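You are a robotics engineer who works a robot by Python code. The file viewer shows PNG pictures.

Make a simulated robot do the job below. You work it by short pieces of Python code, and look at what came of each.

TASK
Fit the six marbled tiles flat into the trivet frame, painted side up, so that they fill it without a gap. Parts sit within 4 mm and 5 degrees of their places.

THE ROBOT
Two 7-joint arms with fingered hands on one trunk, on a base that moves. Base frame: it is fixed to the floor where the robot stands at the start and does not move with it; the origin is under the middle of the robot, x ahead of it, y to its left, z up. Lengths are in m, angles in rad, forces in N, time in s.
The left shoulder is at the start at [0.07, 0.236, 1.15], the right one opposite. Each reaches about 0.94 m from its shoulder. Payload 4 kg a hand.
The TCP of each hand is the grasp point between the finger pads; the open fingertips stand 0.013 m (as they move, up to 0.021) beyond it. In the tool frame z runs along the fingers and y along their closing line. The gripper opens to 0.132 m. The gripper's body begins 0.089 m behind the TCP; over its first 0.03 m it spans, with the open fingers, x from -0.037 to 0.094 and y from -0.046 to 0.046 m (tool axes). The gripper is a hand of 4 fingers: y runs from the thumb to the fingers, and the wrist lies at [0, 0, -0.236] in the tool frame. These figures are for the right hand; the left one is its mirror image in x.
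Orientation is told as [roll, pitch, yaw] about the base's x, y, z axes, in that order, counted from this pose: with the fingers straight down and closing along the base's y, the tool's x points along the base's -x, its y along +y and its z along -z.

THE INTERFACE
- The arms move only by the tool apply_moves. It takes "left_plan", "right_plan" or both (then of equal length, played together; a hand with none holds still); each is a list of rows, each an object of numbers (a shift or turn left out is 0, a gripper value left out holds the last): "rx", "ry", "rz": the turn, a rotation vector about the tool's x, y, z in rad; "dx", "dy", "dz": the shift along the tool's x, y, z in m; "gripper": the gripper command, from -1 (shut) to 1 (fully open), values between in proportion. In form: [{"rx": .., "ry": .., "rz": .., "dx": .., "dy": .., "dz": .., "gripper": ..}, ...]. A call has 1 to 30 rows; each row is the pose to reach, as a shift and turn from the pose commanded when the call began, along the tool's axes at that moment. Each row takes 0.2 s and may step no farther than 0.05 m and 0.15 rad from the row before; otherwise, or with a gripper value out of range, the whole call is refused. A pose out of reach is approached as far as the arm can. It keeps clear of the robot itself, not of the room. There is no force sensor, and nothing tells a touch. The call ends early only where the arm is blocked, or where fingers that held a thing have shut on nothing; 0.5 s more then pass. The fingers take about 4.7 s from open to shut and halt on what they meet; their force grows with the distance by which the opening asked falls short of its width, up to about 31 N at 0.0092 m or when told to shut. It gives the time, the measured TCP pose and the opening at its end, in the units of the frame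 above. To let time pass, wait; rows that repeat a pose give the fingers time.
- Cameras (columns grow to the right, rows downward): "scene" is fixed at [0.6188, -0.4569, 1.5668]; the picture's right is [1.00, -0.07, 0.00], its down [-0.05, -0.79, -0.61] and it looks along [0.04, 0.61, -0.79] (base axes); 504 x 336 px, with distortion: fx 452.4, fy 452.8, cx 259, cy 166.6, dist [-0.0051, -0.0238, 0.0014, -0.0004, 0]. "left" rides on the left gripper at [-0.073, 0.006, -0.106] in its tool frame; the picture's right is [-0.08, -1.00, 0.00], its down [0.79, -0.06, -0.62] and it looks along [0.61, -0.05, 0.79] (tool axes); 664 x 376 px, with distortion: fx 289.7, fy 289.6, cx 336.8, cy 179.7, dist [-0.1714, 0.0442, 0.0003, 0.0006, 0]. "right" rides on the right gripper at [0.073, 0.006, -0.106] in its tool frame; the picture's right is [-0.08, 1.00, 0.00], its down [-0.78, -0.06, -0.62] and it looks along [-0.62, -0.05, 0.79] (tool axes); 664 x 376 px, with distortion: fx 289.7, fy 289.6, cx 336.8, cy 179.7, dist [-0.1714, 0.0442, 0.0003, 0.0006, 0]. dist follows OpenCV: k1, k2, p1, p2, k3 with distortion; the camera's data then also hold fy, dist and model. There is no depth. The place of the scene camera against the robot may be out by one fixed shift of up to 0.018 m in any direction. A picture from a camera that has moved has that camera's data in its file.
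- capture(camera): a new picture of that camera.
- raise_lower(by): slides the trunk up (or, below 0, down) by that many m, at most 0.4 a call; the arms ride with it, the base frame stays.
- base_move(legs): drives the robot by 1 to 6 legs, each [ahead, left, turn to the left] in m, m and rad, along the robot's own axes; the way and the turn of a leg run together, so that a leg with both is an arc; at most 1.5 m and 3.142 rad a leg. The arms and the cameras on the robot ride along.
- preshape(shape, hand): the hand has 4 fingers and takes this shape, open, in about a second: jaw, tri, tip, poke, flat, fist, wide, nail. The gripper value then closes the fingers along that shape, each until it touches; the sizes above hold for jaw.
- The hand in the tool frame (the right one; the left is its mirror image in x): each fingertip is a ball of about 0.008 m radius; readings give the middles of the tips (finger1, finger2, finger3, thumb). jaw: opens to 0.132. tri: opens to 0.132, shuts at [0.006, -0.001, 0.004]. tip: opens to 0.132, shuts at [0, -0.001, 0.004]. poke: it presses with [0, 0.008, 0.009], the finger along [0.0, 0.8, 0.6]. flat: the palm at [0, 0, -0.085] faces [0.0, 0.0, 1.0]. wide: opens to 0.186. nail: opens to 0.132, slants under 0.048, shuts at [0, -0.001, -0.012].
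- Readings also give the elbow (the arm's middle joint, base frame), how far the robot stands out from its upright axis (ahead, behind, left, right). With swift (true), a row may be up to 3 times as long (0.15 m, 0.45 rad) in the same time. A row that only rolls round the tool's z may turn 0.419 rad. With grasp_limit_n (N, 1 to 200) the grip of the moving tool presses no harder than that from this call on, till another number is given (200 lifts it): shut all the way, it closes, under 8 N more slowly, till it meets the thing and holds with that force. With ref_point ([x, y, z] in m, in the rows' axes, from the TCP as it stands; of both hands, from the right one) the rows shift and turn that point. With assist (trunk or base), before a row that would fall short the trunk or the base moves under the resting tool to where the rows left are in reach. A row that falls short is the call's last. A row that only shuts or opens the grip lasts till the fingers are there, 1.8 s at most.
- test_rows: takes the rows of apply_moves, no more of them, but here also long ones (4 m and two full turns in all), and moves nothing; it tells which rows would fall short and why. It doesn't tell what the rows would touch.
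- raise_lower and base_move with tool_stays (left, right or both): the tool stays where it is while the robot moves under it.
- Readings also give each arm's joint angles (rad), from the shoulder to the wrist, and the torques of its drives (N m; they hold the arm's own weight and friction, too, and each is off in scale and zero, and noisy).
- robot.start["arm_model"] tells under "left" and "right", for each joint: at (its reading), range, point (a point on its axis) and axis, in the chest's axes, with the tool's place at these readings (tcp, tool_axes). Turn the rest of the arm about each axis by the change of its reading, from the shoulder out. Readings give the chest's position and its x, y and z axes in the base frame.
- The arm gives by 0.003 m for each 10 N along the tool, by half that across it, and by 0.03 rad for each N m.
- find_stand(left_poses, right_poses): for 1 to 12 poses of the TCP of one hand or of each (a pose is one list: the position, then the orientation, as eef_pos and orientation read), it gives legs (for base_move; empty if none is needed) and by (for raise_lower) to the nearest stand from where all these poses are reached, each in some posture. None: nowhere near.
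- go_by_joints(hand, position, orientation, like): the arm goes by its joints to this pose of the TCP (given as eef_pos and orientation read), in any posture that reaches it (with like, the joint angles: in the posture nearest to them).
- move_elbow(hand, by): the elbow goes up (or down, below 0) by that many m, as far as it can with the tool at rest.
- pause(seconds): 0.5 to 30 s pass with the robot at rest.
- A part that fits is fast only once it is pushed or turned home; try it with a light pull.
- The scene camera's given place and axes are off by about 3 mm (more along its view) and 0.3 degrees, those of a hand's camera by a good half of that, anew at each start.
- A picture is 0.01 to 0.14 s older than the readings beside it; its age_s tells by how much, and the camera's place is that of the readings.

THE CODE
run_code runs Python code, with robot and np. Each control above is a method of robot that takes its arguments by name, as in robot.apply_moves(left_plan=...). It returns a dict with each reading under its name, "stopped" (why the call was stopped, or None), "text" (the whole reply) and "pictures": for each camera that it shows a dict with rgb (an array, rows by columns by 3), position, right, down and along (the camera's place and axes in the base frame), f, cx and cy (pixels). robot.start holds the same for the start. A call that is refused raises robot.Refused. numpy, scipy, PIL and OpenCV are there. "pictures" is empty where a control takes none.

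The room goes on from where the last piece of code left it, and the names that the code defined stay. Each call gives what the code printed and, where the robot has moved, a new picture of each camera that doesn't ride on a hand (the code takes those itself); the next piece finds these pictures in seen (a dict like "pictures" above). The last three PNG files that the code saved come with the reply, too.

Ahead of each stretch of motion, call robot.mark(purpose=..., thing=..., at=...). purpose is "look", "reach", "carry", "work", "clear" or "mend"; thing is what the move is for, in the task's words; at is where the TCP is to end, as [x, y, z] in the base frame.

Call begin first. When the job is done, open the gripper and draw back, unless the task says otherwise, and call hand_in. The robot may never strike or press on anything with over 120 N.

Request:
begin()

```text
The code runs in /workdir/runs/start0.
t: 0.0
left_eef_pos: [0.6157, 0.2541, 1.0974]
left_orientation: [-0.001, 0.0, 0.001]
left_grip_width: 0.1317
left_shape: jaw
left_fingertips: [[-0.0231, 0.0741, 0.0043], [-0.0007, 0.0738, 0.0057], [0.0227, 0.0744, 0.005], [-0.0002, -0.0764, 0.0039]]
left_joint angles: [2.421, 0.278, -2.494, 1.204, -1.361, 0.958, -2.506]
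left_joint torques: [20.07, -2.03, 4.31, -7.43, -0.01, -0.06, 0.1]
left_elbow: [0.3135, 0.3102, 1.3881]
right_eef_pos: [0.4516, -0.1773, 1.0622]
right_orientation: [0.0, 0.001, -0.001]
right_grip_width: 0.1319
right_shape: jaw
right_fingertips: [[0.0227, 0.0746, 0.0043], [0.0006, 0.0746, 0.005], [-0.0234, 0.0745, 0.0057], [-0.0002, -0.0755, 0.0042]]
right_joint angles: [2.417, 0.628, -1.934, 1.99, -1.461, 0.672, 1.272]
right_joint torques: [14.44, -2.61, 6.41, -5.45, 0.11, -0.15, -0.11]
right_elbow: [0.2762, -0.4177, 1.3661]
trunk travel left (down, up): [-0.63, 0.31]
robot x, y, heading: [0.0015, 0.0007, 0.004]
stands out: [0.715, 0.288, 0.394, 0.492]
chest position: [0.0034, -0.001, 1.1501]
chest axes: [[1.0, 0.0, -0.0036], [0.0, 1.0, 0.0001], [0.0036, -0.0001, 1.0]]
at 0 s; pictures: scene
```

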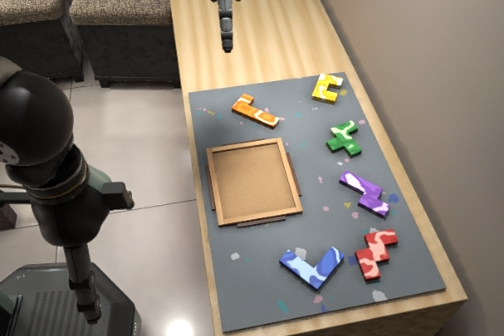

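```python
from PIL import Image
import cv2, json
print(robot.start.keys())
print(robot.start['text'] if 'text' in robot.start else '')
print(json.dumps(robot.start['arm_model'],default=lambda o: np.asarray(o).tolist()))
pics={}
for c in ['scene','left','right']:
    r=robot.capture(camera=c)
    p=r['pictures'][c]
    pics[c]=p
    print(c,{k:v for k,v in p.items() if k!='rgb'})
    im=Image.fromarray(p['rgb'])
    s=3 if c=='scene' else 2
    im.resize((im.width*s,im.height*s),Image.LANCZOS).save(c+'.png')
```

```text
dict_keys(['stopped', 'text', 't', 'left_eef_pos', 'left_orientation', 'left_grip_width', 'left_shape', 'left_fingertips', 'left_joint angles', 'left_joint torques', 'left_elbow', 'right_eef_pos', 'right_orientation', 'right_grip_width', 'right_shape', 'right_fingertips', 'right_joint angles', 'right_joint torques', 'right_elbow', 'trunk travel left (down, up)', 'robot x, y, heading', 'stands out', 'chest position', 'chest axes', 'pictures', 'arm_model'])
t: 0.0
left_eef_pos: [0.6157, 0.2541, 1.0974]
left_orientation: [-0.001, 0.0, 0.001]
left_grip_width: 0.1317
left_shape: jaw
left_fingertips: [[-0.0231, 0.0741, 0.0043], [-0.0007, 0.0738, 0.0057], [0.0227, 0.0744, 0.005], [-0.0002, -0.0764, 0.0039]]
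left_joint angles: [2.421, 0.278, -2.494, 1.204, -1.361, 0.958, -2.506]
left_joint torques: [20.07, -2.03, 4.31, -7.43, -0.01, -0.06, 0.1]
left_elbow: [0.3135, 0.3102, 1.3881]
right_eef_pos: [0.4516, -0.1773, 1.0622]
right_orientation: [0.0, 0.001, -0.001]
right_grip_width: 0.1319
right_shape: jaw
right_fingertips: [[0.0227, 0.0746, 0.0043], [0.0006, 0.0746, 0.005], [-0.0234, 0.0745, 0.0057], [-0.0002, -0.0755, 0.0042]]
right_joint angles: [2.417, 0.628, -1.934, 1.99, -1.461, 0.672, 1.272]
right_joint torques: [14.44, -2.61, 6.41, -5.45, 0.11, -0.15, -0.11]
right_elbow: [0.2762, -0.4177, 1.3661]
trunk travel left (down, up): [-0.63, 0.31]
robot x, y, heading: [0.0015, 0.0007, 0.004]
stands out: [0.715, 0.288, 0.394, 0.492]
chest position: [0.0034, -0.001, 1.1501]
chest axes: [[1.0, 0.0, -0.0036], [0.0, 1.0, 0.0001], [0.0036, -0.0001, 1.0]]
{"left": {"at": [2.42095, 0.27698, -2.49425, 1.20463, -1.36136, 0.95801, -2.50647], "range": [[-1.15192, 2.96706], [-0.40143, 2.56563], [-2.56563, 2.56563], [0.03491, 2.51327], [-1.46608, 1.46608], [-2.00713, 2.00713], [-3.00197, 3.00197]], "point": [[0.0658, 0.1624, 0.0005], [0.0658, 0.2356, 0.0005], [0.1317, 0.2641, 0.076], [0.3077, 0.3124, 0.2398], [0.5673, 0.2027, 0.2336], [0.6057, 0.2543, 0.1887], [0.606, 0.2543, 0.1337]], "axis": [[0.0, -1.0, 0.0001], [-0.7537, 0.0001, 0.6572], [-0.6321, -0.2736, -0.725], [0.3112, 0.7672, -0.5608], [-0.3361, -0.4631, -0.8201], [-0.8048, 0.5935, -0.0053], [-0.0064, 0.0002, 1.0]], "slides": [false, false, false, false, false, false, false], "tcp": [0.6072, 0.2543, -0.0476], "tool_axes": [[-1.0, 0.0003, -0.0064], [0.0003, 1.0, -0.0002], [0.0064, -0.0002, -1.0]]}, "right": {"at": [2.41711, 0.62919, -1.93435, 1.98898, -1.46084, 0.6723, 1.27147], "range": [[-1.15192, 2.96706], [-0.40143, 2.56563], [-2.56563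, 2.56563], [0.03491, 2.51327], [-1.46608, 1.46608], [-2.00713, 2.00713], [-3.00197, 3.00197]], "point": [[0.0658, -0.1621, 0.0005], [0.0658, -0.2354, 0.0005], [0.1214, -0.2967, 0.0638], [0.271, -0.4161, 0.2171], [0.3949, -0.1629, 0.2134], [0.442, -0.1773, 0.1523], [0.4424, -0.1773, 0.0973]], "axis": [[0.0, -1.0, 0.0001], [0.7512, -0.0001, -0.6601], [0.5337, -0.5884, 0.6074], [-0.564, 0.2876, 0.7741], [0.7436, -0.2308, 0.6275], [0.295, 0.9555, 0.0018], [0.0063, -0.0001, -1.0]], "slides": [false, false, false, false, false, false, false], "tcp": [0.4435, -0.1773, -0.0841], "tool_axes": [[-1.0, 0.0002, -0.0063], [0.0002, 1.0, -0.0001], [0.0063, -0.0001, -1.0]]}}
scene {'position': array([ 0.6188, -0.4569,  1.5668]), 'right': array([ 0.9979, -0.0651,  0.    ]), 'down': array([-0.0514, -0.7874, -0.6143]), 'along': array([ 0.04  ,  0.6129, -0.7891]), 'f': 452.4, 'cx': 259.0, 'cy': 166.6, 'fy': 452.8, 'dist': array([-0.0051, -0.0238,  0.0014, -0.0004,  0.    ]), 'model': 'radial', 'age_s': 0.088}
left {'position': array([0.6885, 0.2603, 1.2038]), 'right': array([ 0.0777, -0.997 , -0.    ]), 'down': array([-0.784 , -0.0612,  0.6177]), 'along': array([-0.6158, -0.0479, -0.7864]), 'f': 289.7, 'cx': 336.8, 'cy': 179.7, 'fy': 289.6, 'dist': array([-0.1714,  0.0442,  0.0003,  0.0006,  0.    ]), 'model': 'radial', 'age_s': 0.095}
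right {'position': array([ 0.3798, -0.1715,  1.1682]), 'right': array([7.960e-02, 9.969e-01, 2.000e-04]), 'down': array([ 0.7844, -0.0627,  0.617 ]), 'along': array([ 0.6151, -0.0489, -0.7869]), 'f': 289.7, 'cx': 336.8, 'cy': 179.7, 'fy': 289.6, 'dist': array([-0.1714,  0.0442,  0.0003,  0.0006,  0.    ]), 'model': 'radial', 'age_s': 0.082}
at 0 s; pictures: scene.png, left.png, right.png
```

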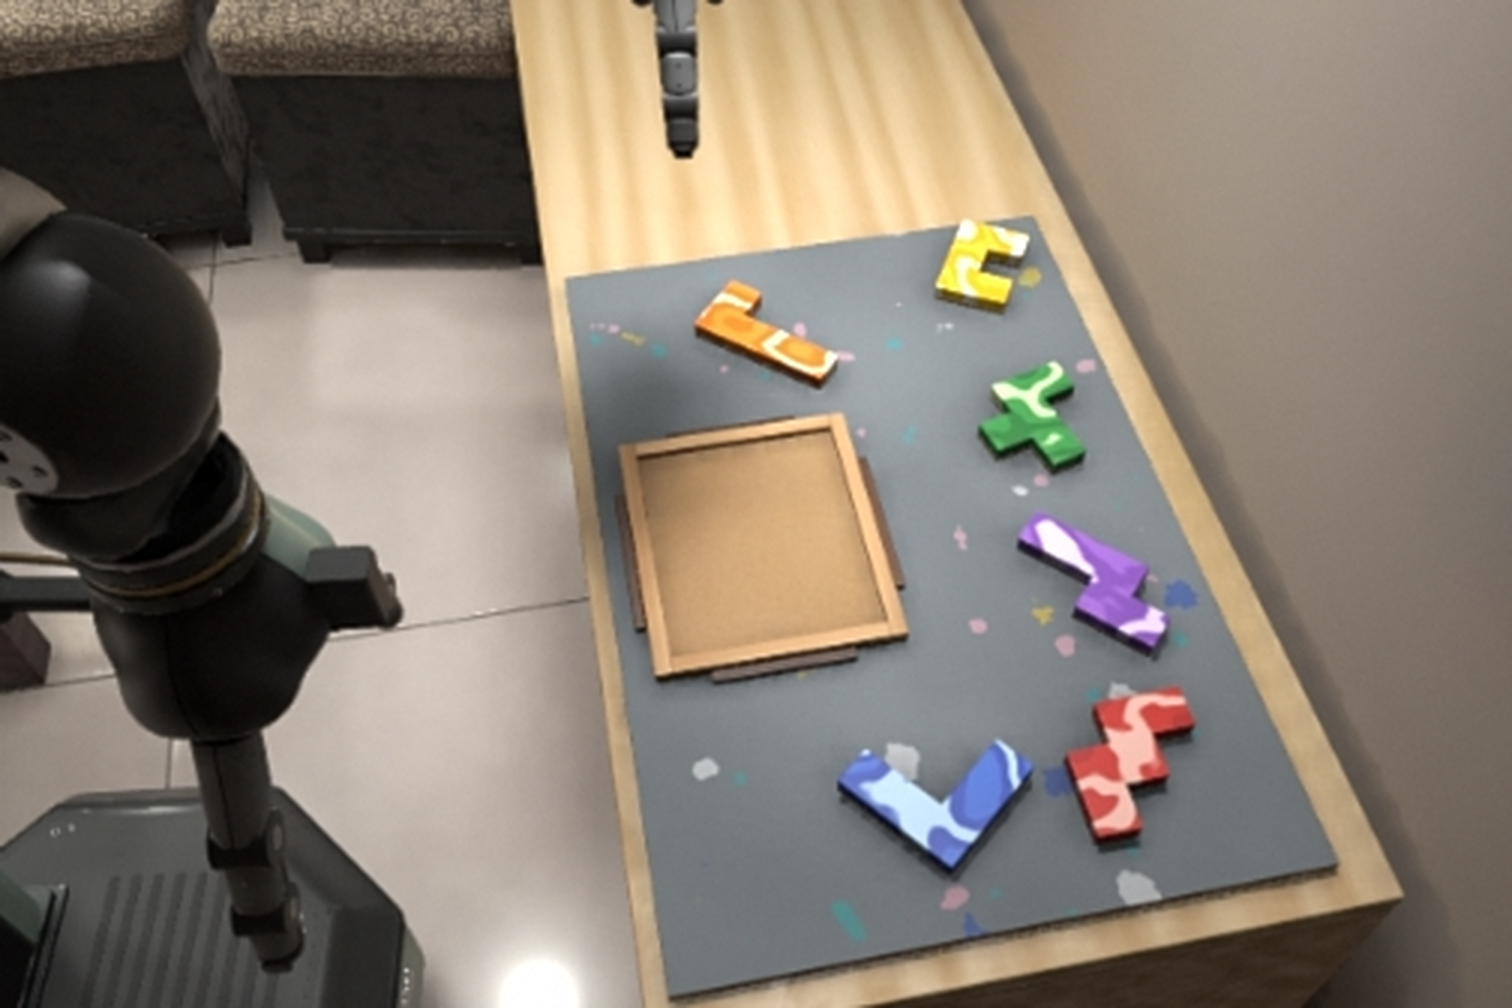

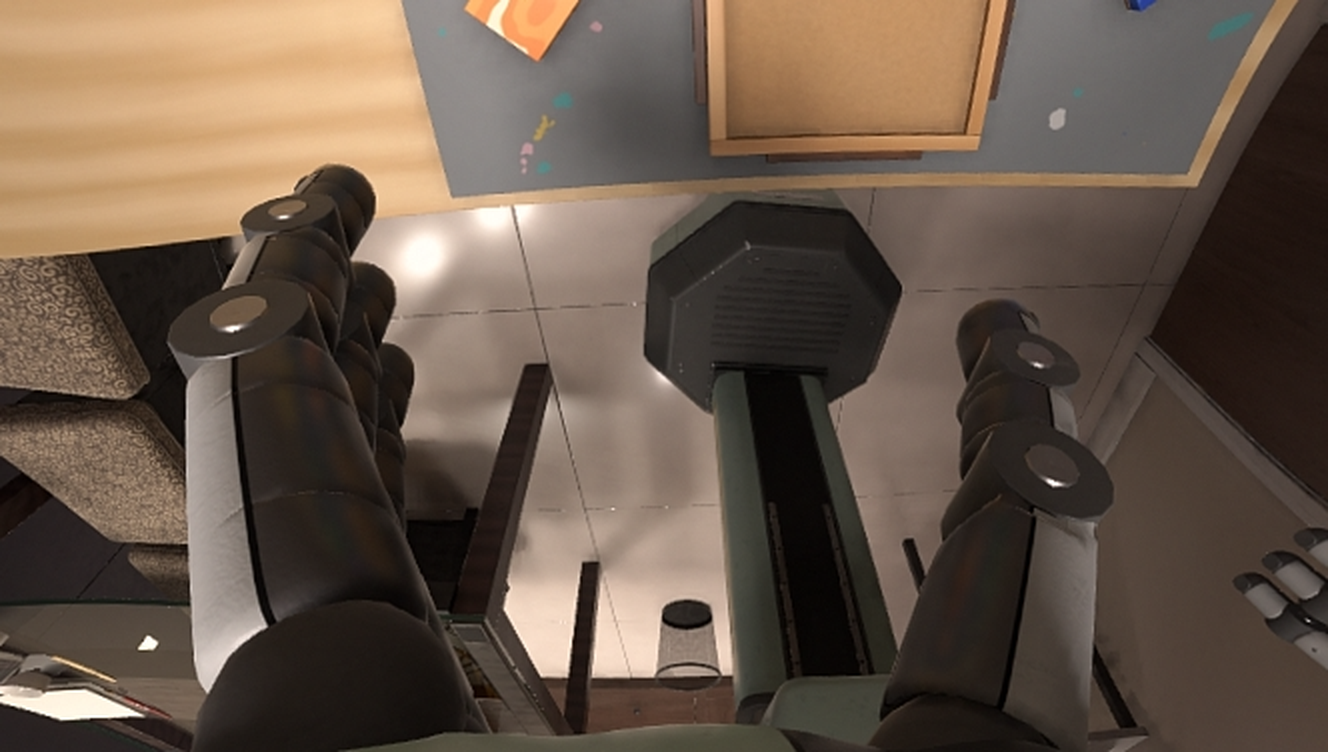

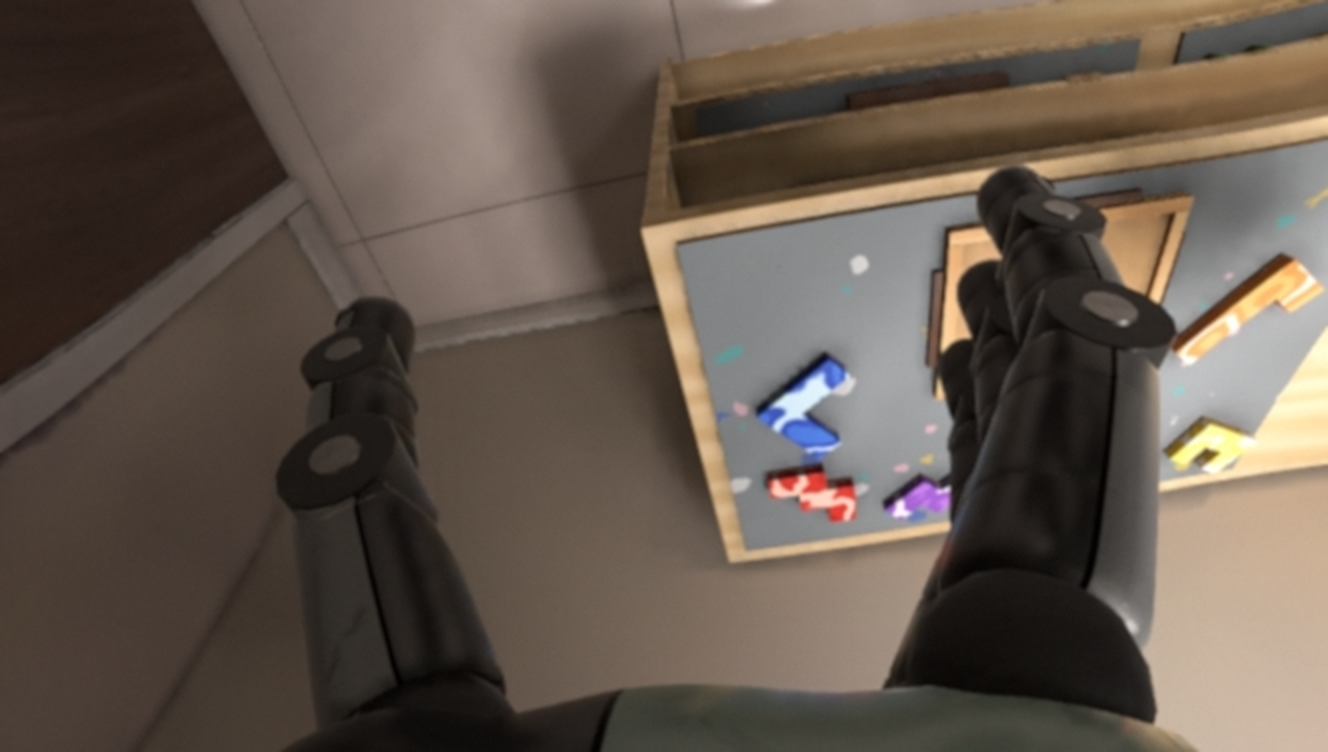

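```python
def Kd(p):
    return np.array([[p['f'],0,p['cx']],[0,p['fy'],p['cy']],[0,0,1.]]), np.array(p['dist'],float)
def Rc(p):
    R=np.array([p['right'],p['down'],p['along']],float)
    u,s,vt=np.linalg.svd(R); return u@vt
def rays(p,uv):
    K,d=Kd(p)
    uv=np.asarray(uv,float).reshape(-1,1,2)
    n=cv2.undistortPointsIter(uv,K,d,None,None,(cv2.TERM_CRITERIA_COUNT|cv2.TERM_CRITERIA_EPS,100,1e-10)).reshape(-1,2)
    v=np.c_[n,np.ones(len(n))]@Rc(p)
    return v/np.linalg.norm(v,axis=1)[:,None]
def onz(p,uv,z):
    v=rays(p,uv); o=np.array(p['position'])
    return o+v*((z-o[2])/v[:,2])[:,None]
def proj(p,X):
    X=np.asarray(X,float).reshape(-1,3)
    c=(X-np.array(p['position']))@Rc(p).T
    x=c[:,0]/c[:,2]; y=c[:,1]/c[:,2]
    k1,k2,p1,p2,k3=p['dist']
    r2=x*x+y*y
    rad=1+k1*r2+k2*r2**2+k3*r2**3
    xd=x*rad+2*p1*x*y+p2*(r2+2*x*x); yd=y*rad+p1*(r2+2*y*y)+2*p2*x*y
    out=np.c_[p['f']*xd+p['cx'],p['fy']*yd+p['cy']]
    out[c[:,2]<=0]=-1e4
    return out
def tri(obs):
    A=np.zeros((3,3));b=np.zeros(3)
    for p,uv in obs:
        v=rays(p,uv)[0];M=np.eye(3)-np.outer(v,v);A+=M;b+=M@np.array(p['position'])
    X=np.linalg.solve(A,b)
    return X,[np.round(proj(p,X)[0]-np.array(uv),2) for p,uv in obs]
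def crop(p,box,s,name):
    im=Image.fromarray(p['rgb']).crop(box)
    im=im.resize((im.width*s,im.height*s),Image.BICUBIC); im.save(name)
def ortho(p,z,x0,x1,y0,y1,res=0.0005):
    # picture: columns = +x, rows = -y
    xs=np.arange(x0,x1,res); ys=np.arange(y1,y0,-res)
    X,Y=np.meshgrid(xs,ys)
    uv=proj(p,np.c_[X.ravel(),Y.ravel(),np.full(X.size,z)]).astype(np.float32)
    return cv2.remap(p['rgb'],uv[:,0].reshape(X.shape),uv[:,1].reshape(X.shape),cv2.INTER_CUBIC)
S,L,Rr=pics['scene'],pics['left'],pics['right']
f3=lambda u,v:((u+.5)/3-.5,(v+.5)/3-.5)
f2=lambda u,v:((u+.5)/2-.5,(v+.5)/2-.5)
try:
    rays(S,[1,1])
except Exception as e:
    print(e)
    def rays(p,uv):
        uv=np.asarray(uv,float).reshape(-1,2)
        xd=(uv[:,0]-p['cx'])/p['f']; yd=(uv[:,1]-p['cy'])/p['fy']
        k1,k2,p1,p2,k3=p['dist']; x=xd.copy();y=yd.copy()
        for i in range(60):
            r2=x*x+y*y; rad=1+k1*r2+k2*r2**2+k3*r2**3
            x=(xd-(2*p1*x*y+p2*(r2+2*x*x)))/rad; y=(yd-(p1*(r2+2*y*y)+2*p2*x*y))/rad
        v=np.c_[x,y,np.ones(len(x))]@Rc(p)
        return v/np.linalg.norm(v,axis=1)[:,None]
for nm,s,l,r in [('white',(705,768),(1057,118),(859,264)),('teal small',(741,778),(1078,92),(846,289)),('teal',(847,920),(1230,26),(729,354)),('matcorner',(669,997),(1187,174),(678,242)),('teal2',(658,350),(562,100),(1285,221)),('pink',(724,369),(596,27),(1228,275))]:
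    print(nm,tri([(L,f2(*l)),(Rr,f2(*r))]),tri([(S,f3(*s)),(L,f2(*l)),(Rr,f2(*r))]))
```

```text
white (array([ 0.60916865, -0.04379175,  0.76876998]), [array([-1.03,  0.67]), array([-0.63,  0.93])]) (array([ 0.60501795, -0.04677606,  0.76702556]), [array([ 3.57, -2.23]), array([-1.01,  3.21]), array([-2.5, -1.8])])
teal small (array([ 0.63126719, -0.05237053,  0.7695461 ]), [array([-1.05,  0.65]), array([-0.57,  0.88])]) (array([ 0.62748065, -0.05541106,  0.76755789]), [array([ 3.31, -2.34]), array([-1.07,  3.09]), array([-2.49, -1.65])])
teal (array([ 0.6920247 , -0.14939457,  0.76869224]), [array([-2.32,  1.15]), array([-0.66,  1.24])]) (array([ 0.68779521, -0.15249898,  0.76704135]), [array([ 4.02, -2.78]), array([-3.38,  4.55]), array([-2.56, -1.14])])
matcorner (array([ 0.58232462, -0.1863802 ,  0.7682804 ]), [array([-2.35,  1.04]), array([-1.16,  2.1 ])]) (array([ 0.57882582, -0.19059932,  0.76524979]), [array([ 3.71, -2.98]), array([-2.68,  2.63]), array([-4.09, -0.64])])
teal2 (array([0.58224191, 0.33360454, 0.76991128]), [array([ 0.13, -0.19]), array([ 0.25, -0.13])]) (array([0.57831289, 0.33194354, 0.76739089]), [array([ 2.7, -1.8]), array([1.57, 2.13]), array([-0.63, -2.86])])
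pink (array([0.63394578, 0.30975906, 0.76919939]), [array([ 0.11, -0.15]), array([ 0.14, -0.09])]) (array([0.63058963, 0.30799244, 0.76669954]), [array([ 2.37, -1.89]), array([1.54, 2.2 ]), array([-0.85, -2.36])])
at 0 s; pictures: none, as the robot has not moved
```

```python
from scipy.optimize import least_squares
from scipy.spatial.transform import Rotation as Rot
data=[('white',(705,768),(1057,118),(859,264)),('teal small',(741,778),(1078,92),(846,289)),('teal',(847,920),(1230,26),(729,354)),('matcorner',(669,997),(1187,174),(678,242)),('teal2',(658,350),(562,100),(1285,221)),('pink',(724,369),(596,27),(1228,275))]
def adj(p,d):
    q=dict(p); R=Rot.from_rotvec(d[3:6]).as_matrix()@Rc(p)
    q['position']=np.array(p['position'])+np.array(d[:3])@Rc(p)
    q['right'],q['down'],q['along']=R
    return q
def res(x):
    s,l,r=adj(S,x[0:6]),adj(L,x[6:12]),adj(Rr,x[12:18]); z=x[18]
    out=[]
    for i,(nm,a,b,c) in enumerate(data):
        X=[x[19+2*i],x[20+2*i],z]
        out+=list((proj(s,X)[0]-f3(*a))/.5)+list((proj(l,X)[0]-f2(*b))/.5)+list((proj(r,X)[0]-f2(*c))/.5)
    out+=list(x[0:3]/.01)+list(x[3:6]/.005)+list(x[6:9]/.002)+list(x[9:12]/.003)+list(x[12:15]/.002)+list(x[15:18]/.003)
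    return np.array(out)
x0=np.r_[np.zeros(18),.769,np.array([onz(L,f2(*d[2]),.769)[0,:2] for d in data]).ravel()]
sol=least_squares(res,x0)
print(np.round(sol.x,4),np.round(sol.fun,1))
S2=adj(S,sol.x[:6]);print(S2['position'])
o=ortho(S2,0.779,0.5,1.1,-0.25,0.5,0.0006)
Image.fromarray(o).save('o.png')
crop(S,(190,60,420,310),5,'c.png')
```

```text
[ 8.200e-03 -7.800e-03  5.100e-03 -8.000e-04 -1.000e-03  7.000e-04
 -6.000e-04 -6.000e-04  1.700e-03  6.000e-04  4.200e-03 -3.300e-03
 -8.000e-04  1.200e-03 -1.200e-03  7.000e-04 -1.200e-03  3.900e-03
  7.687e-01  6.082e-01 -4.260e-02  6.306e-01 -5.120e-02  6.906e-01
 -1.484e-01  5.815e-01 -1.859e-01  5.817e-01  3.353e-01  6.336e-01
  3.110e-01] [ 0.5  0.4  0.2  0.2  0.5 -0.2 -0.1  0.5 -0.1 -0.6  0.2 -0.6  0.9  0.3
 -0.4  0.1 -0.1 -0.4 -0.9 -1.1 -0.1  0.8 -0.9  1.7  0.2  0.1  0.1 -0.2
  0.1 -0.4 -0.7 -0.2  0.2 -0.5  0.1 -0.1  0.8 -0.8  0.5 -0.2 -0.2  0.1
 -0.3 -0.3  0.8  0.2  1.4 -1.1 -0.4  0.6 -0.6  0.2 -0.4  1.3]
[ 0.62761585 -0.4481518   1.56753931]
at 0 s; pictures: o.png, c.png
```

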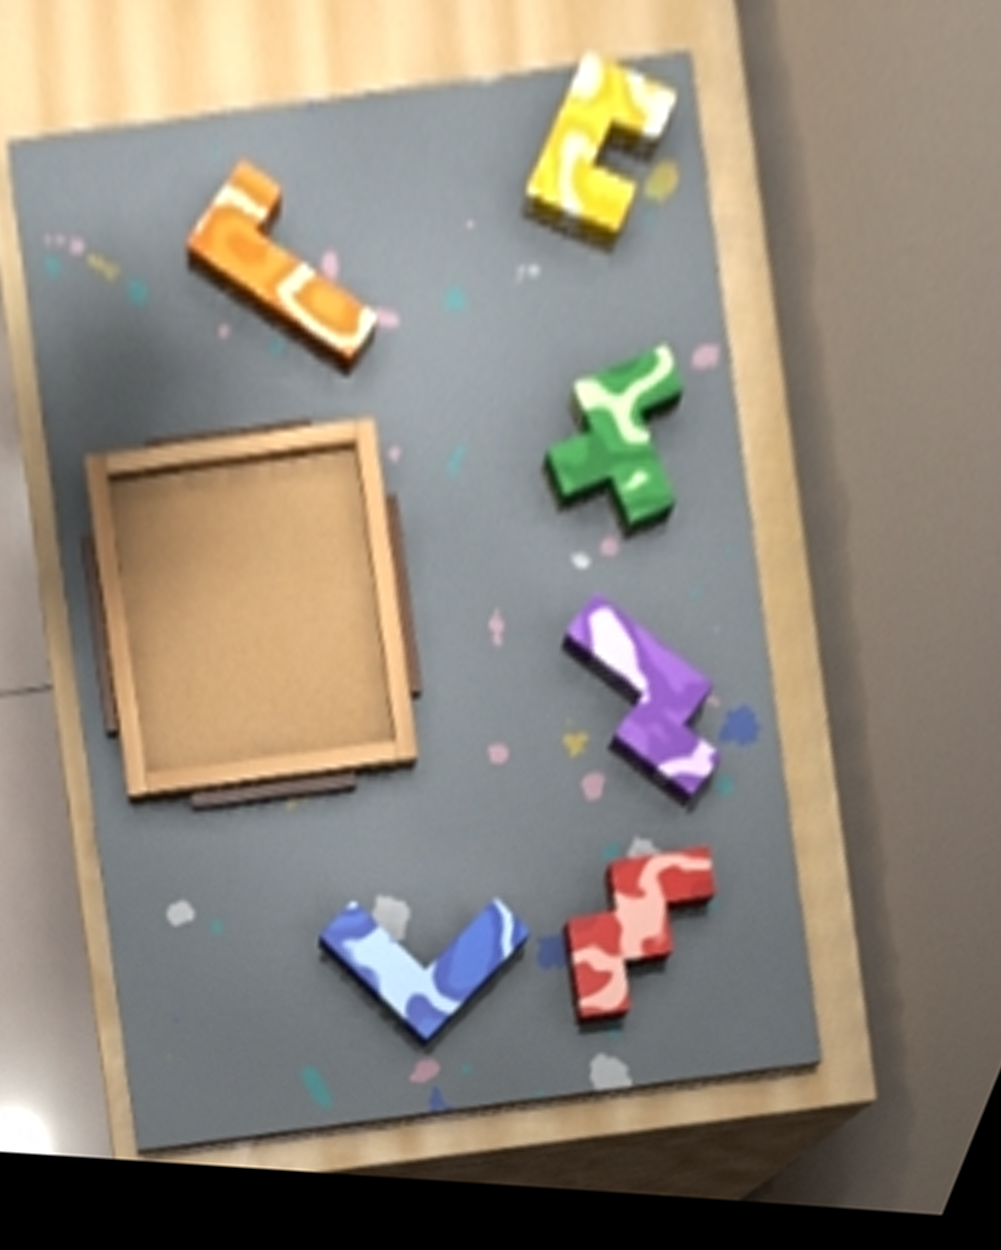

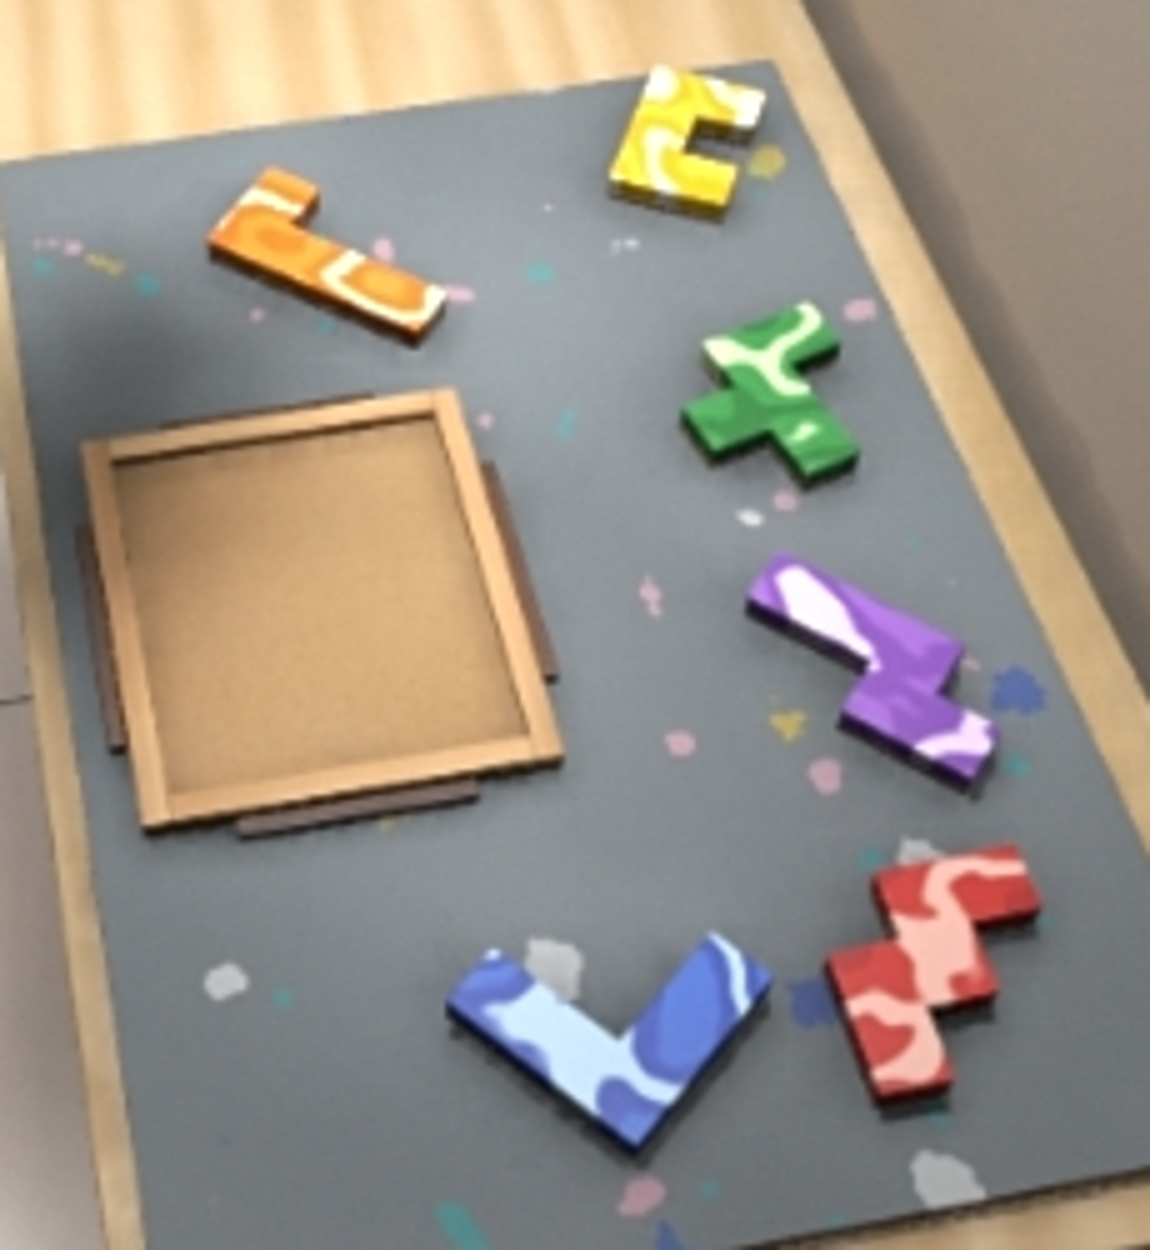

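```python
cells={'L':[(0,0),(1,0),(2,0),(3,0),(0,1)],'U':[(0,0),(1,0),(0,1),(0,2),(1,2)],'F':[(1,0),(1,1),(1,2),(0,1),(2,2)],
'N':[(0,1),(1,1),(2,1),(2,0),(3,0)],'W':[(0,0),(0,1),(1,1),(1,2),(2,2)],'V':[(0,0),(1,0),(2,0),(0,1),(0,2)]}
def rotc(c,k):
    for i in range(k%4): c=[(-y,x) for x,y in c]
    return c
def solve(flip=False):
    sols=[]
    pl={}
    for n,c in cells.items():
        pl[n]=[];seen_=set()
        for fl in ([0,1] if flip else [0]):
          for k in range(4):
            r=rotc([(-x,y) if fl else (x,y) for x,y in c],k)
            for dx in range(-4,10):
                for dy in range(-4,10):
                    q=frozenset((x+dx,y+dy) for x,y in r)
                    if all(0<=x<5 and 0<=y<6 for x,y in q) and q not in seen_: seen_.add(q);pl[n].append((q,k,dx,dy,fl))
    allc=[(x,y) for y in range(6) for x in range(5)]
    def rec(occ,used):
        if len(used)==6: sols.append(dict(used));return
        f=next(c for c in allc if c not in occ)
        for n in cells:
            if n in used: continue
            for p in pl[n]:
                if f in p[0] and not (p[0]&occ):
                    used[n]=p;rec(occ|p[0],used);del used[n]
    rec(frozenset(),{})
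    return sols
sols=solve()
for s in sols:
    for y in range(5,-1,-1):
        print(' '.join(next(n for n in s if (x,y) in s[n][0]) for x in range(5)))
    print({n:v[1:] for n,v in s.items()})
print(len(solve(True)))
crop(L,(200,0,520,110),5,'c.png')
crop(Rr,(360,80,664,280),5,'c2.png')
```

```text
V V V F F
V W F F L
V W W F L
U U W W L
U N N L L
U U N N N
{'U': (0, 0, 0, 0), 'N': (2, 4, 1, 0), 'L': (1, 4, 1, 0), 'W': (1, 3, 2, 0), 'V': (3, 0, 5, 0), 'F': (0, 2, 3, 0)}
N N N U U
L L N N U
L W W U U
L F W W V
L F F W V
F F V V V
{'F': (2, 2, 2, 0), 'V': (1, 4, 0, 0), 'L': (3, 0, 4, 0), 'W': (3, 1, 3, 0), 'U': (2, 4, 5, 0), 'N': (0, 0, 4, 0)}
4
at 0 s; pictures: c.png, c2.png
```

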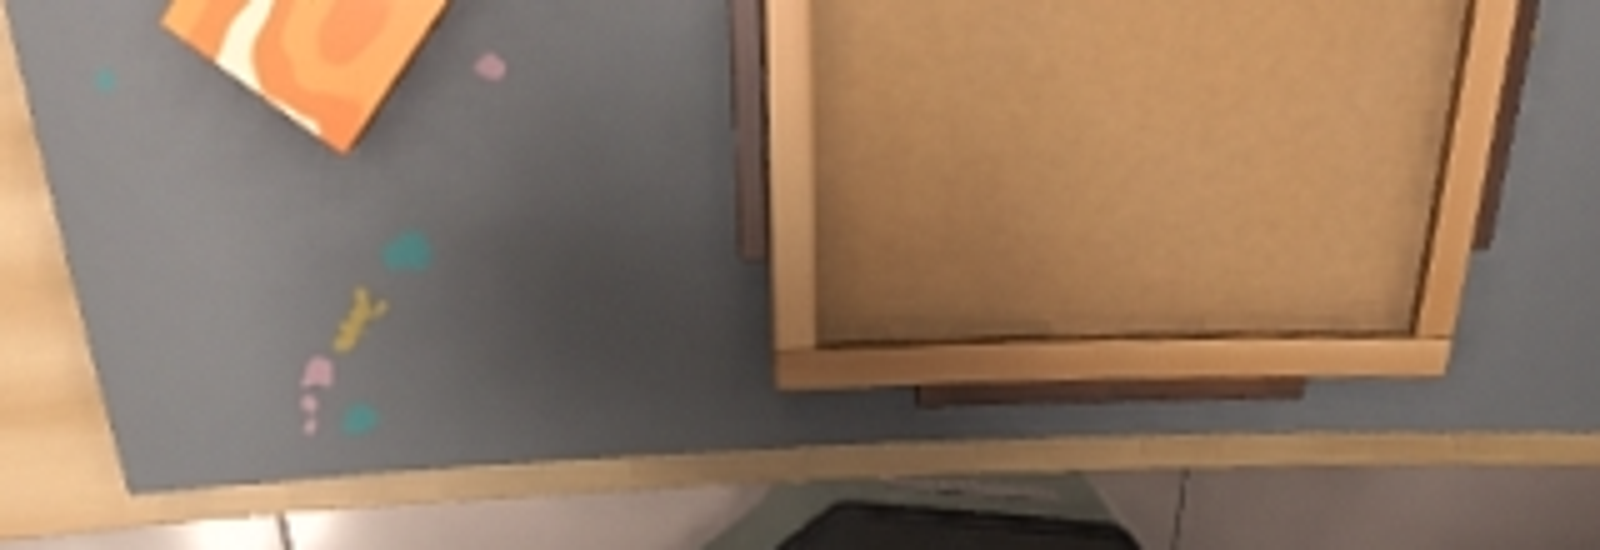

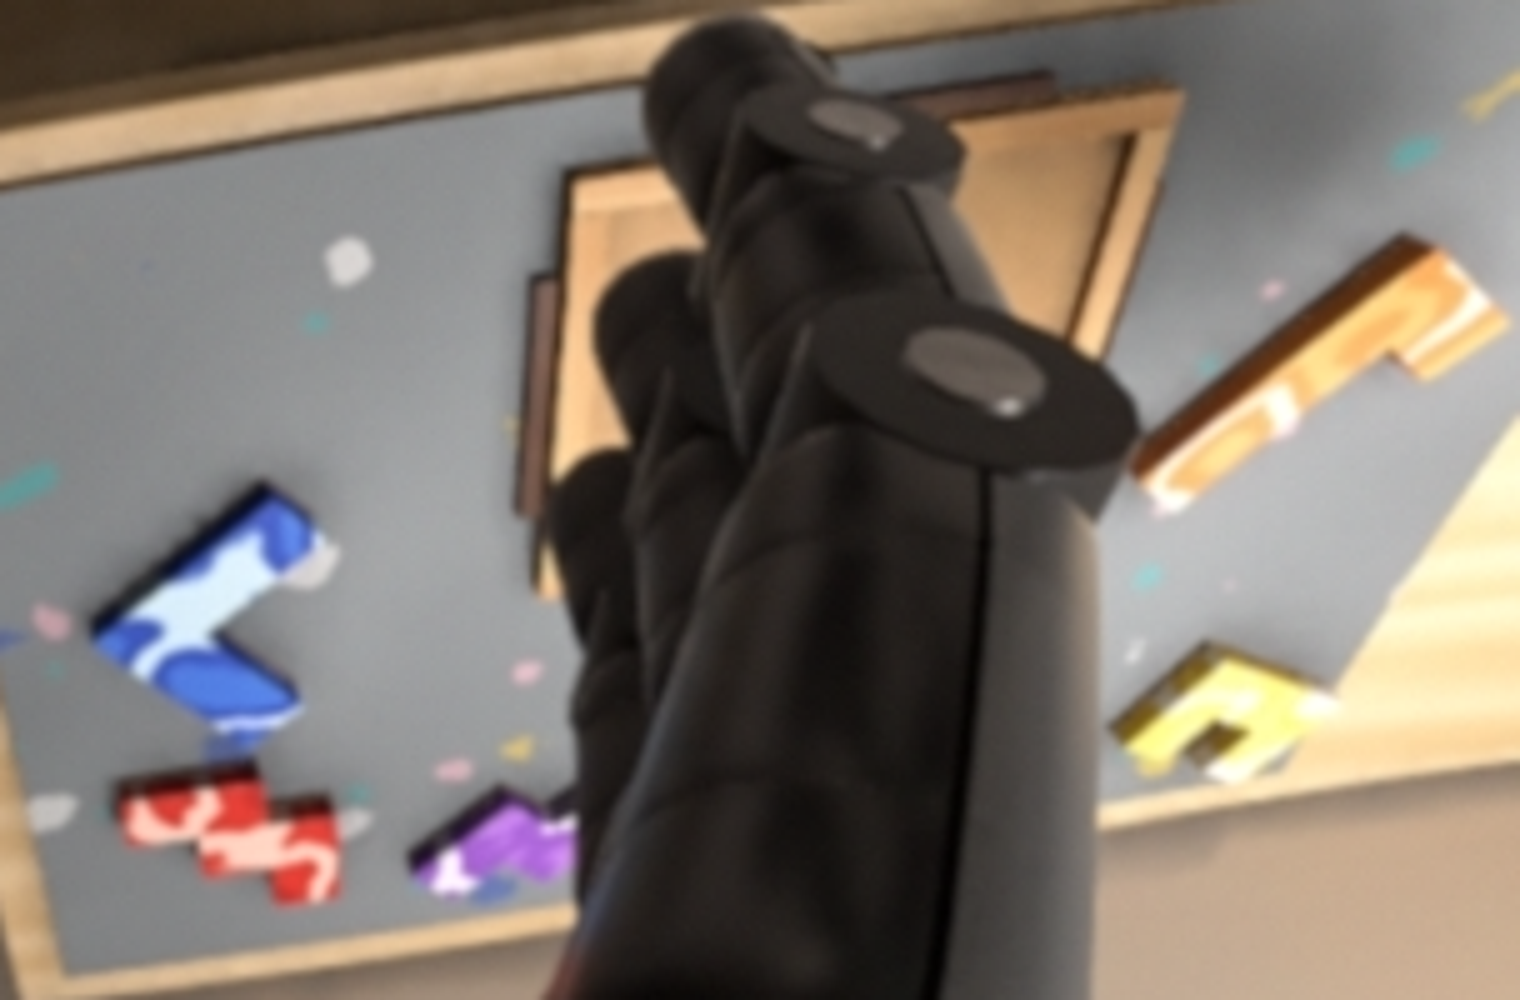

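```python
L2=adj(L,sol.x[6:12]);R2=adj(Rr,sol.x[12:18])
cl=lambda u,v:(200+(u+.5)/5-.5,(v+.5)/5-.5)
cr=lambda u,v:(360+(u+.5)/5-.5,80+(v+.5)/5-.5)
cs=lambda u,v:(190+(u+.5)/5-.5,60+(v+.5)/5-.5)
print('L corner top',tri([(L2,cl(345,153)),(R2,cr(1437,250)),(S2,cs(207,238))]))
print('L short top',tri([(L2,cl(161,20)),(R2,cr(1510,320)),(S2,cs(270,166))]))
print('L corner bottom',onz(R2,cr(1405,232),.7687),onz(S2,cs(208,251),.7687))
print('frame outer NW',tri([(L2,cl(776,390)),(R2,cr(1186,90)),(S2,cs(81,443))]))
print('frame outer SW',tri([(L2,cl(1446,373)),(R2,cr(571,180)),(S2,cs(142,827))]))
print('frame inner NW',tri([(L2,cl(816,349)),(R2,cr(1137,134)),(S2,cs(110,460))]))
print('frame inner SW',tri([(L2,cl(1420,337)),(R2,cr(596,210)),(S2,cs(166,795))]))
for z in [.778,.781,.784]:
    P=onz(S2,[cs(81,443),cs(142,827),cs(563,757),cs(454,388)],z);print(z,P,np.linalg.norm(P-np.roll(P,1,0),axis=1))
crop(S,(200,130,310,235),10,'c.png')
crop(S,(270,220,405,295),10,'c2.png')
```

```text
L corner top (array([0.61175946, 0.34895789, 0.78421765]), [array([-0.02, -0.18]), array([0.26, 0.06]), array([-0.09,  0.14])])
L short top (array([0.64467853, 0.39867309, 0.78272119]), [array([-0.53,  0.27]), array([0.06, 0.47]), array([-0.12,  0.44])])
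L corner bottom [[0.61279162 0.35203609 0.7687    ]] [[0.61192036 0.35608662 0.7687    ]]
frame outer NW (array([0.55081151, 0.22473739, 0.78091072]), [array([ 0.07, -0.21]), array([ 0.02, -0.01]), array([-0.13, -0.04])])
frame outer SW (array([0.57740778, 0.02121268, 0.77990122]), [array([-0.06,  0.31]), array([ 0.36, -0.  ]), array([0.28, 0.28])])
frame inner NW (array([0.56453673, 0.21388491, 0.78111785]), [array([ 0.5 , -0.46]), array([ 0.44, -0.57]), array([ 0.11, -0.14])])
frame inner SW (array([0.58750686, 0.03322807, 0.78059881]), [array([0.32, 0.18]), array([ 1.68, -0.12]), array([0.4 , 1.06])])
0.778 [[0.55081319 0.22709381 0.778     ]
 [0.57673702 0.02302014 0.778     ]
 [0.74976793 0.04500968 0.778     ]
 [0.72412353 0.24957016 0.778     ]] [0.17476173 0.20571365 0.17442258 0.20616165]
0.781 [[0.55110502 0.22452809 0.781     ]
 [0.57693035 0.02122984 0.781     ]
 [0.7493038  0.04313582 0.781     ]
 [0.72375683 0.24691903 0.781     ]] [0.17409769 0.204932   0.17375983 0.2053783 ]
0.784 [[0.55139684 0.22196237 0.784     ]
 [0.57712367 0.01943954 0.784     ]
 [0.74883966 0.04126196 0.784     ]
 [0.72339013 0.24426791 0.784     ]] [0.17343365 0.20415036 0.17309708 0.20459495]
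at 0 s; pictures: c.png, c2.png
```

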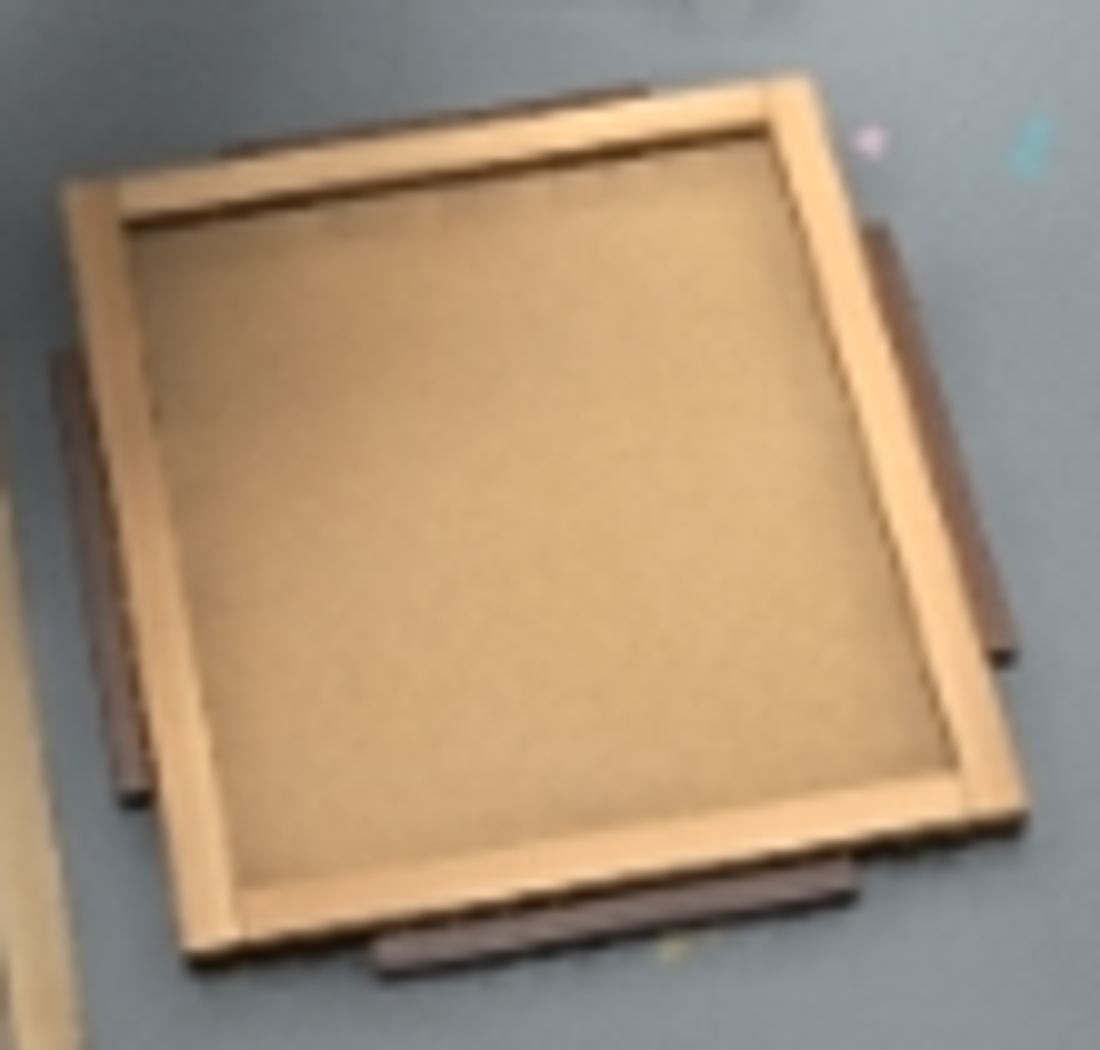

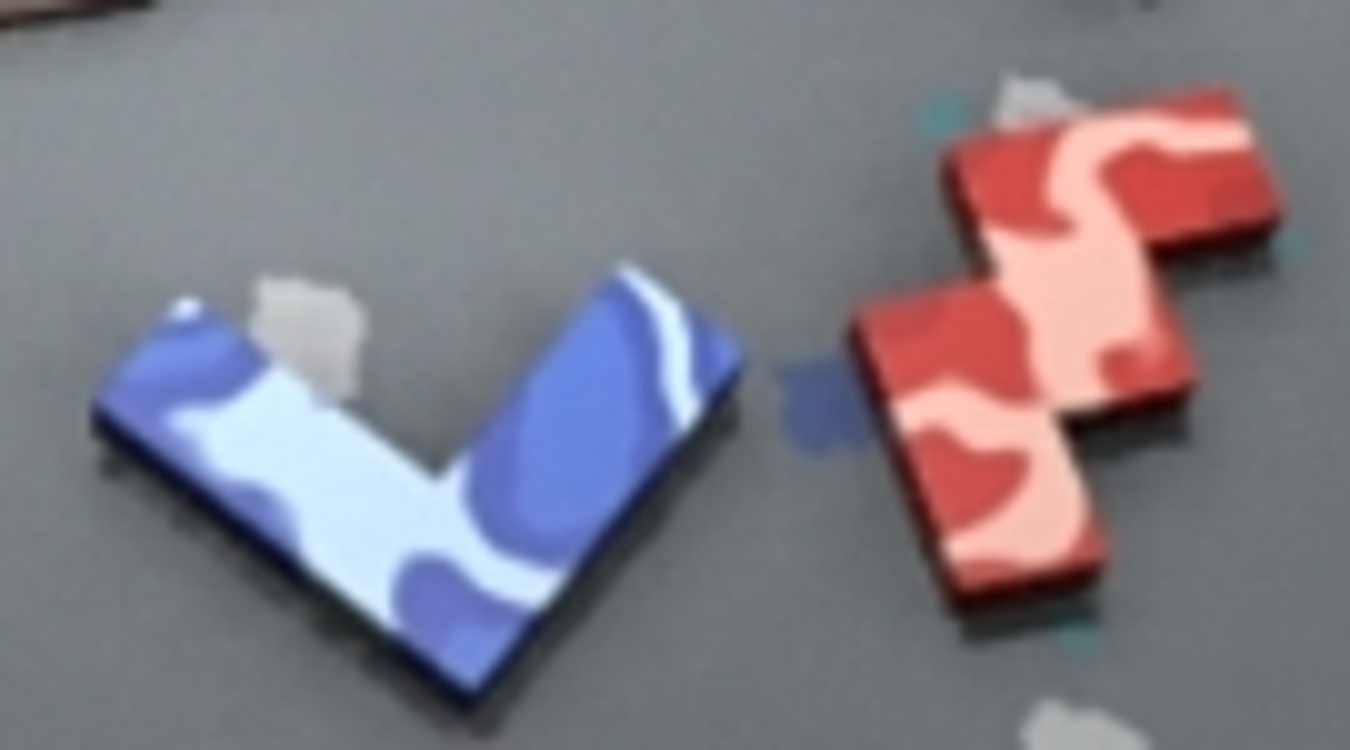

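```python
from scipy.ndimage import map_coordinates, gaussian_filter1d
def cap(c,n=4):
    ps=[robot.capture(camera=c)['pictures'][c] for i in range(n)]
    p=dict(ps[-1]); p['fl']=np.mean([q['rgb'].astype(float) for q in ps],0); p['rgb']=np.clip(p['fl']+.5,0,255).astype(np.uint8)
    return p
def outline(c):
    c=set(c);E={}
    for x,y in c:
        if (x,y-1) not in c:E[(x,y)]=(x+1,y)
        if (x+1,y) not in c:E[(x+1,y)]=(x+1,y+1)
        if (x,y+1) not in c:E[(x+1,y+1)]=(x,y+1)
        if (x-1,y) not in c:E[(x,y+1)]=(x,y)
    s=min(E);P=[s]
    while E[P[-1]]!=s:P.append(E[P[-1]])
    P=np.array(P,float)
    d0=P-np.roll(P,1,0);d1=np.roll(P,-1,0)-P
    k=np.abs(d0-d1).sum(1)>0
    n=np.c_[-d0[:,1],d0[:,0]]+np.c_[-d1[:,1],d1[:,0]]
    return P[k]-.5,n[k]   # vertices in cells (cell middles at integers), inward direction
def R2d(a): return np.array([[np.cos(a),-np.sin(a)],[np.sin(a),np.cos(a)]])
def poly(n,pitch,ins):
    P,N=outline(cells[n]); return (P-np.mean(cells[n],0))*pitch+N*ins
def place(P,pose,z): 
    Q=P@R2d(pose[2]).T+np.array(pose[:2]); return np.c_[Q,np.full(len(Q),z)]
def samples(P,step=.003,m=.003):
    I=[];T=[]
    for i in range(len(P)):
        l=np.linalg.norm(P[(i+1)%len(P)]-P[i]); k=max(2,int((l-2*m)/step)+1)
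        for t in np.linspace(m/l,1-m/l,k): I.append(i);T.append(t)
    return np.array(I),np.array(T)
def pts(P3,I,T): return P3[I]*(1-T[:,None])+P3[(I+1)%len(P3)]*T[:,None]
def findedge(p,P3,I,T,w=2.0,thr=8):
    a=proj(p,pts(P3,I,T));b=proj(p,pts(P3,I,T+1e-3))
    d=b-a;d/=np.linalg.norm(d,axis=1)[:,None]+1e-12;n=np.c_[-d[:,1],d[:,0]]
    s=np.arange(-w-1,w+1.01,.1)
    img=p.get('fl',p['rgb'].astype(float))
    prof=0
    for o in (-.7,0,.7):
        U=a[:,None,:]+s[None,:,None]*n[:,None,:]+o*d[:,None,:]
        prof=prof+np.stack([map_coordinates(img[...,c],[U[...,1],U[...,0]],order=3,mode='nearest') for c in range(3)],-1)/3
    g=np.linalg.norm(gaussian_filter1d(prof,4,axis=1,order=1),axis=2)*10
    gg=g*np.exp(-.5*(s/(w*1.0))**2); 
    loc=np.zeros_like(g,bool);loc[:,1:-1]=(g[:,1:-1]>=g[:,:-2])&(g[:,1:-1]>=g[:,2:]);loc[:,np.abs(s)>w]=False
    k=(gg*loc).argmax(1);r=np.arange(len(k))
    H,W=img.shape[:2]
    ok=loc[r,k]&(g[r,k]>thr)&(a[:,0]>3)&(a[:,0]<W-4)&(a[:,1]>3)&(a[:,1]<H-4)
    return a+s[k][:,None]*n,n,ok
def draw(p,polys,box,s,name,dots=None):
    im=np.array(Image.fromarray(p['rgb']).crop(box).resize(((box[2]-box[0])*s,(box[3]-box[1])*s),Image.BICUBIC))
    for P in polys:
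        col=(0,255,255)
        if isinstance(P,tuple): P,col=P
        Q=np.concatenate([np.linspace(P[i],P[(i+1)%len(P)],12) for i in range(len(P))])
        u=(proj(p,Q)-box[:2]+.5)*s-.5
        cv2.polylines(im,[np.clip(u*16,-1e6,1e6).astype(np.int32)],True,col,1,cv2.LINE_AA,4)
    if dots is not None:
        for u in dots:
            u=(np.array(u)-box[:2]+.5)*s-.5; cv2.circle(im,(int(u[0]+.5),int(u[1]+.5)),1,(255,0,255),-1)
    Image.fromarray(im).save(name)
a=robot.capture(camera='scene');b=robot.capture(camera='scene')
print(np.std(a['pictures']['scene']['rgb'].astype(float)-b['pictures']['scene']['rgb']),b.get('t'))
S0=cap('scene',8);L0=cap('left');R0=cap('right')
S2=adj(S0,sol.x[:6])
o2=lambda u,v:np.array([.5+u*.0006,.5-v*.0006-.004])
init={'L':(o2(188,240),-35),'U':(o2(527,195),-23),'F':(o2(547,452),23),'N':(o2(565,632),-39),'W':(o2(582,1018),7),'V':(o2(426,1040),46)}
tp={};allP=[];dots=[]
for n,(c,a) in init.items():
    a=np.radians(a);P=poly(n,.03,.0005)
    x=np.r_[c-R2d(a)@P[0],a,.03,.0005]
    I,T=samples(P)
    for w in (2.5,1.5,1.2):
        e,nn,ok=findedge(S2,place(poly(n,*x[3:]),x,.784),I,T,w)
        f=lambda x:((proj(S2,pts(place(poly(n,*x[3:]),x,.784),I,T))-e)*nn).sum(1)[ok]
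        r=least_squares(f,x,loss='soft_l1',f_scale=.3,x_scale=[1,1,20,.3,1]);x=r.x
    tp[n]=x;print(n,np.round(x[:2],4),np.degrees(x[2]).round(1),np.round(x[3:]*1000,2),ok.mean().round(2),r.fun.std().round(2))
    allP.append(place(poly(n,*x[3:]),x,.784));dots+=list(e[ok])
draw(S2,allP,(190,60,420,310),5,'c.png',dots)
print('wall',onz(R2,[f2(290,220),f2(335,300),f2(0,450),f2(420,350),f2(650,310)],0))
print('base',onz(L2,[f2(745,200),f2(840,205),f2(900,290),f2(650,265),f2(645,355),f2(885,370)],0.25))
```

```text
1.2988294154834716 None
L [0.6646 0.3375] -34.5 [29.96 -0.33] 1.0 0.16
U [0.8564 0.4104] -23.5 [29.9 -0.1] 1.0 0.16
F [0.8634 0.2605] 20.7 [32.63  3.9 ] 0.47 0.5
N [0.8884 0.0813] -37.8 [29.98  0.36] 1.0 0.28
W [ 0.8782 -0.0561] 8.3 [29.89  0.44] 0.96 0.27
V [ 0.7542 -0.0796] 46.0 [30.04  0.59] 1.0 0.25
wall [[ 0.81480521 -1.10554465  0.        ]
 [ 1.04001881 -1.08207217  0.        ]
 [ 1.52535249 -2.71144778  0.        ]
 [ 1.21292988 -0.90566692  0.        ]
 [ 1.13906159 -0.2896644   0.        ]]
base [[ 0.30325739  0.11046602  0.25      ]
 [ 0.30966514 -0.05893494  0.25      ]
 [ 0.14748139 -0.22083473  0.25      ]
 [ 0.16182812  0.26877034  0.25      ]
 [-0.05050347  0.26897777  0.25      ]
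 [-0.05305167 -0.25010489  0.25      ]]
at 0 s; pictures: c.png
```

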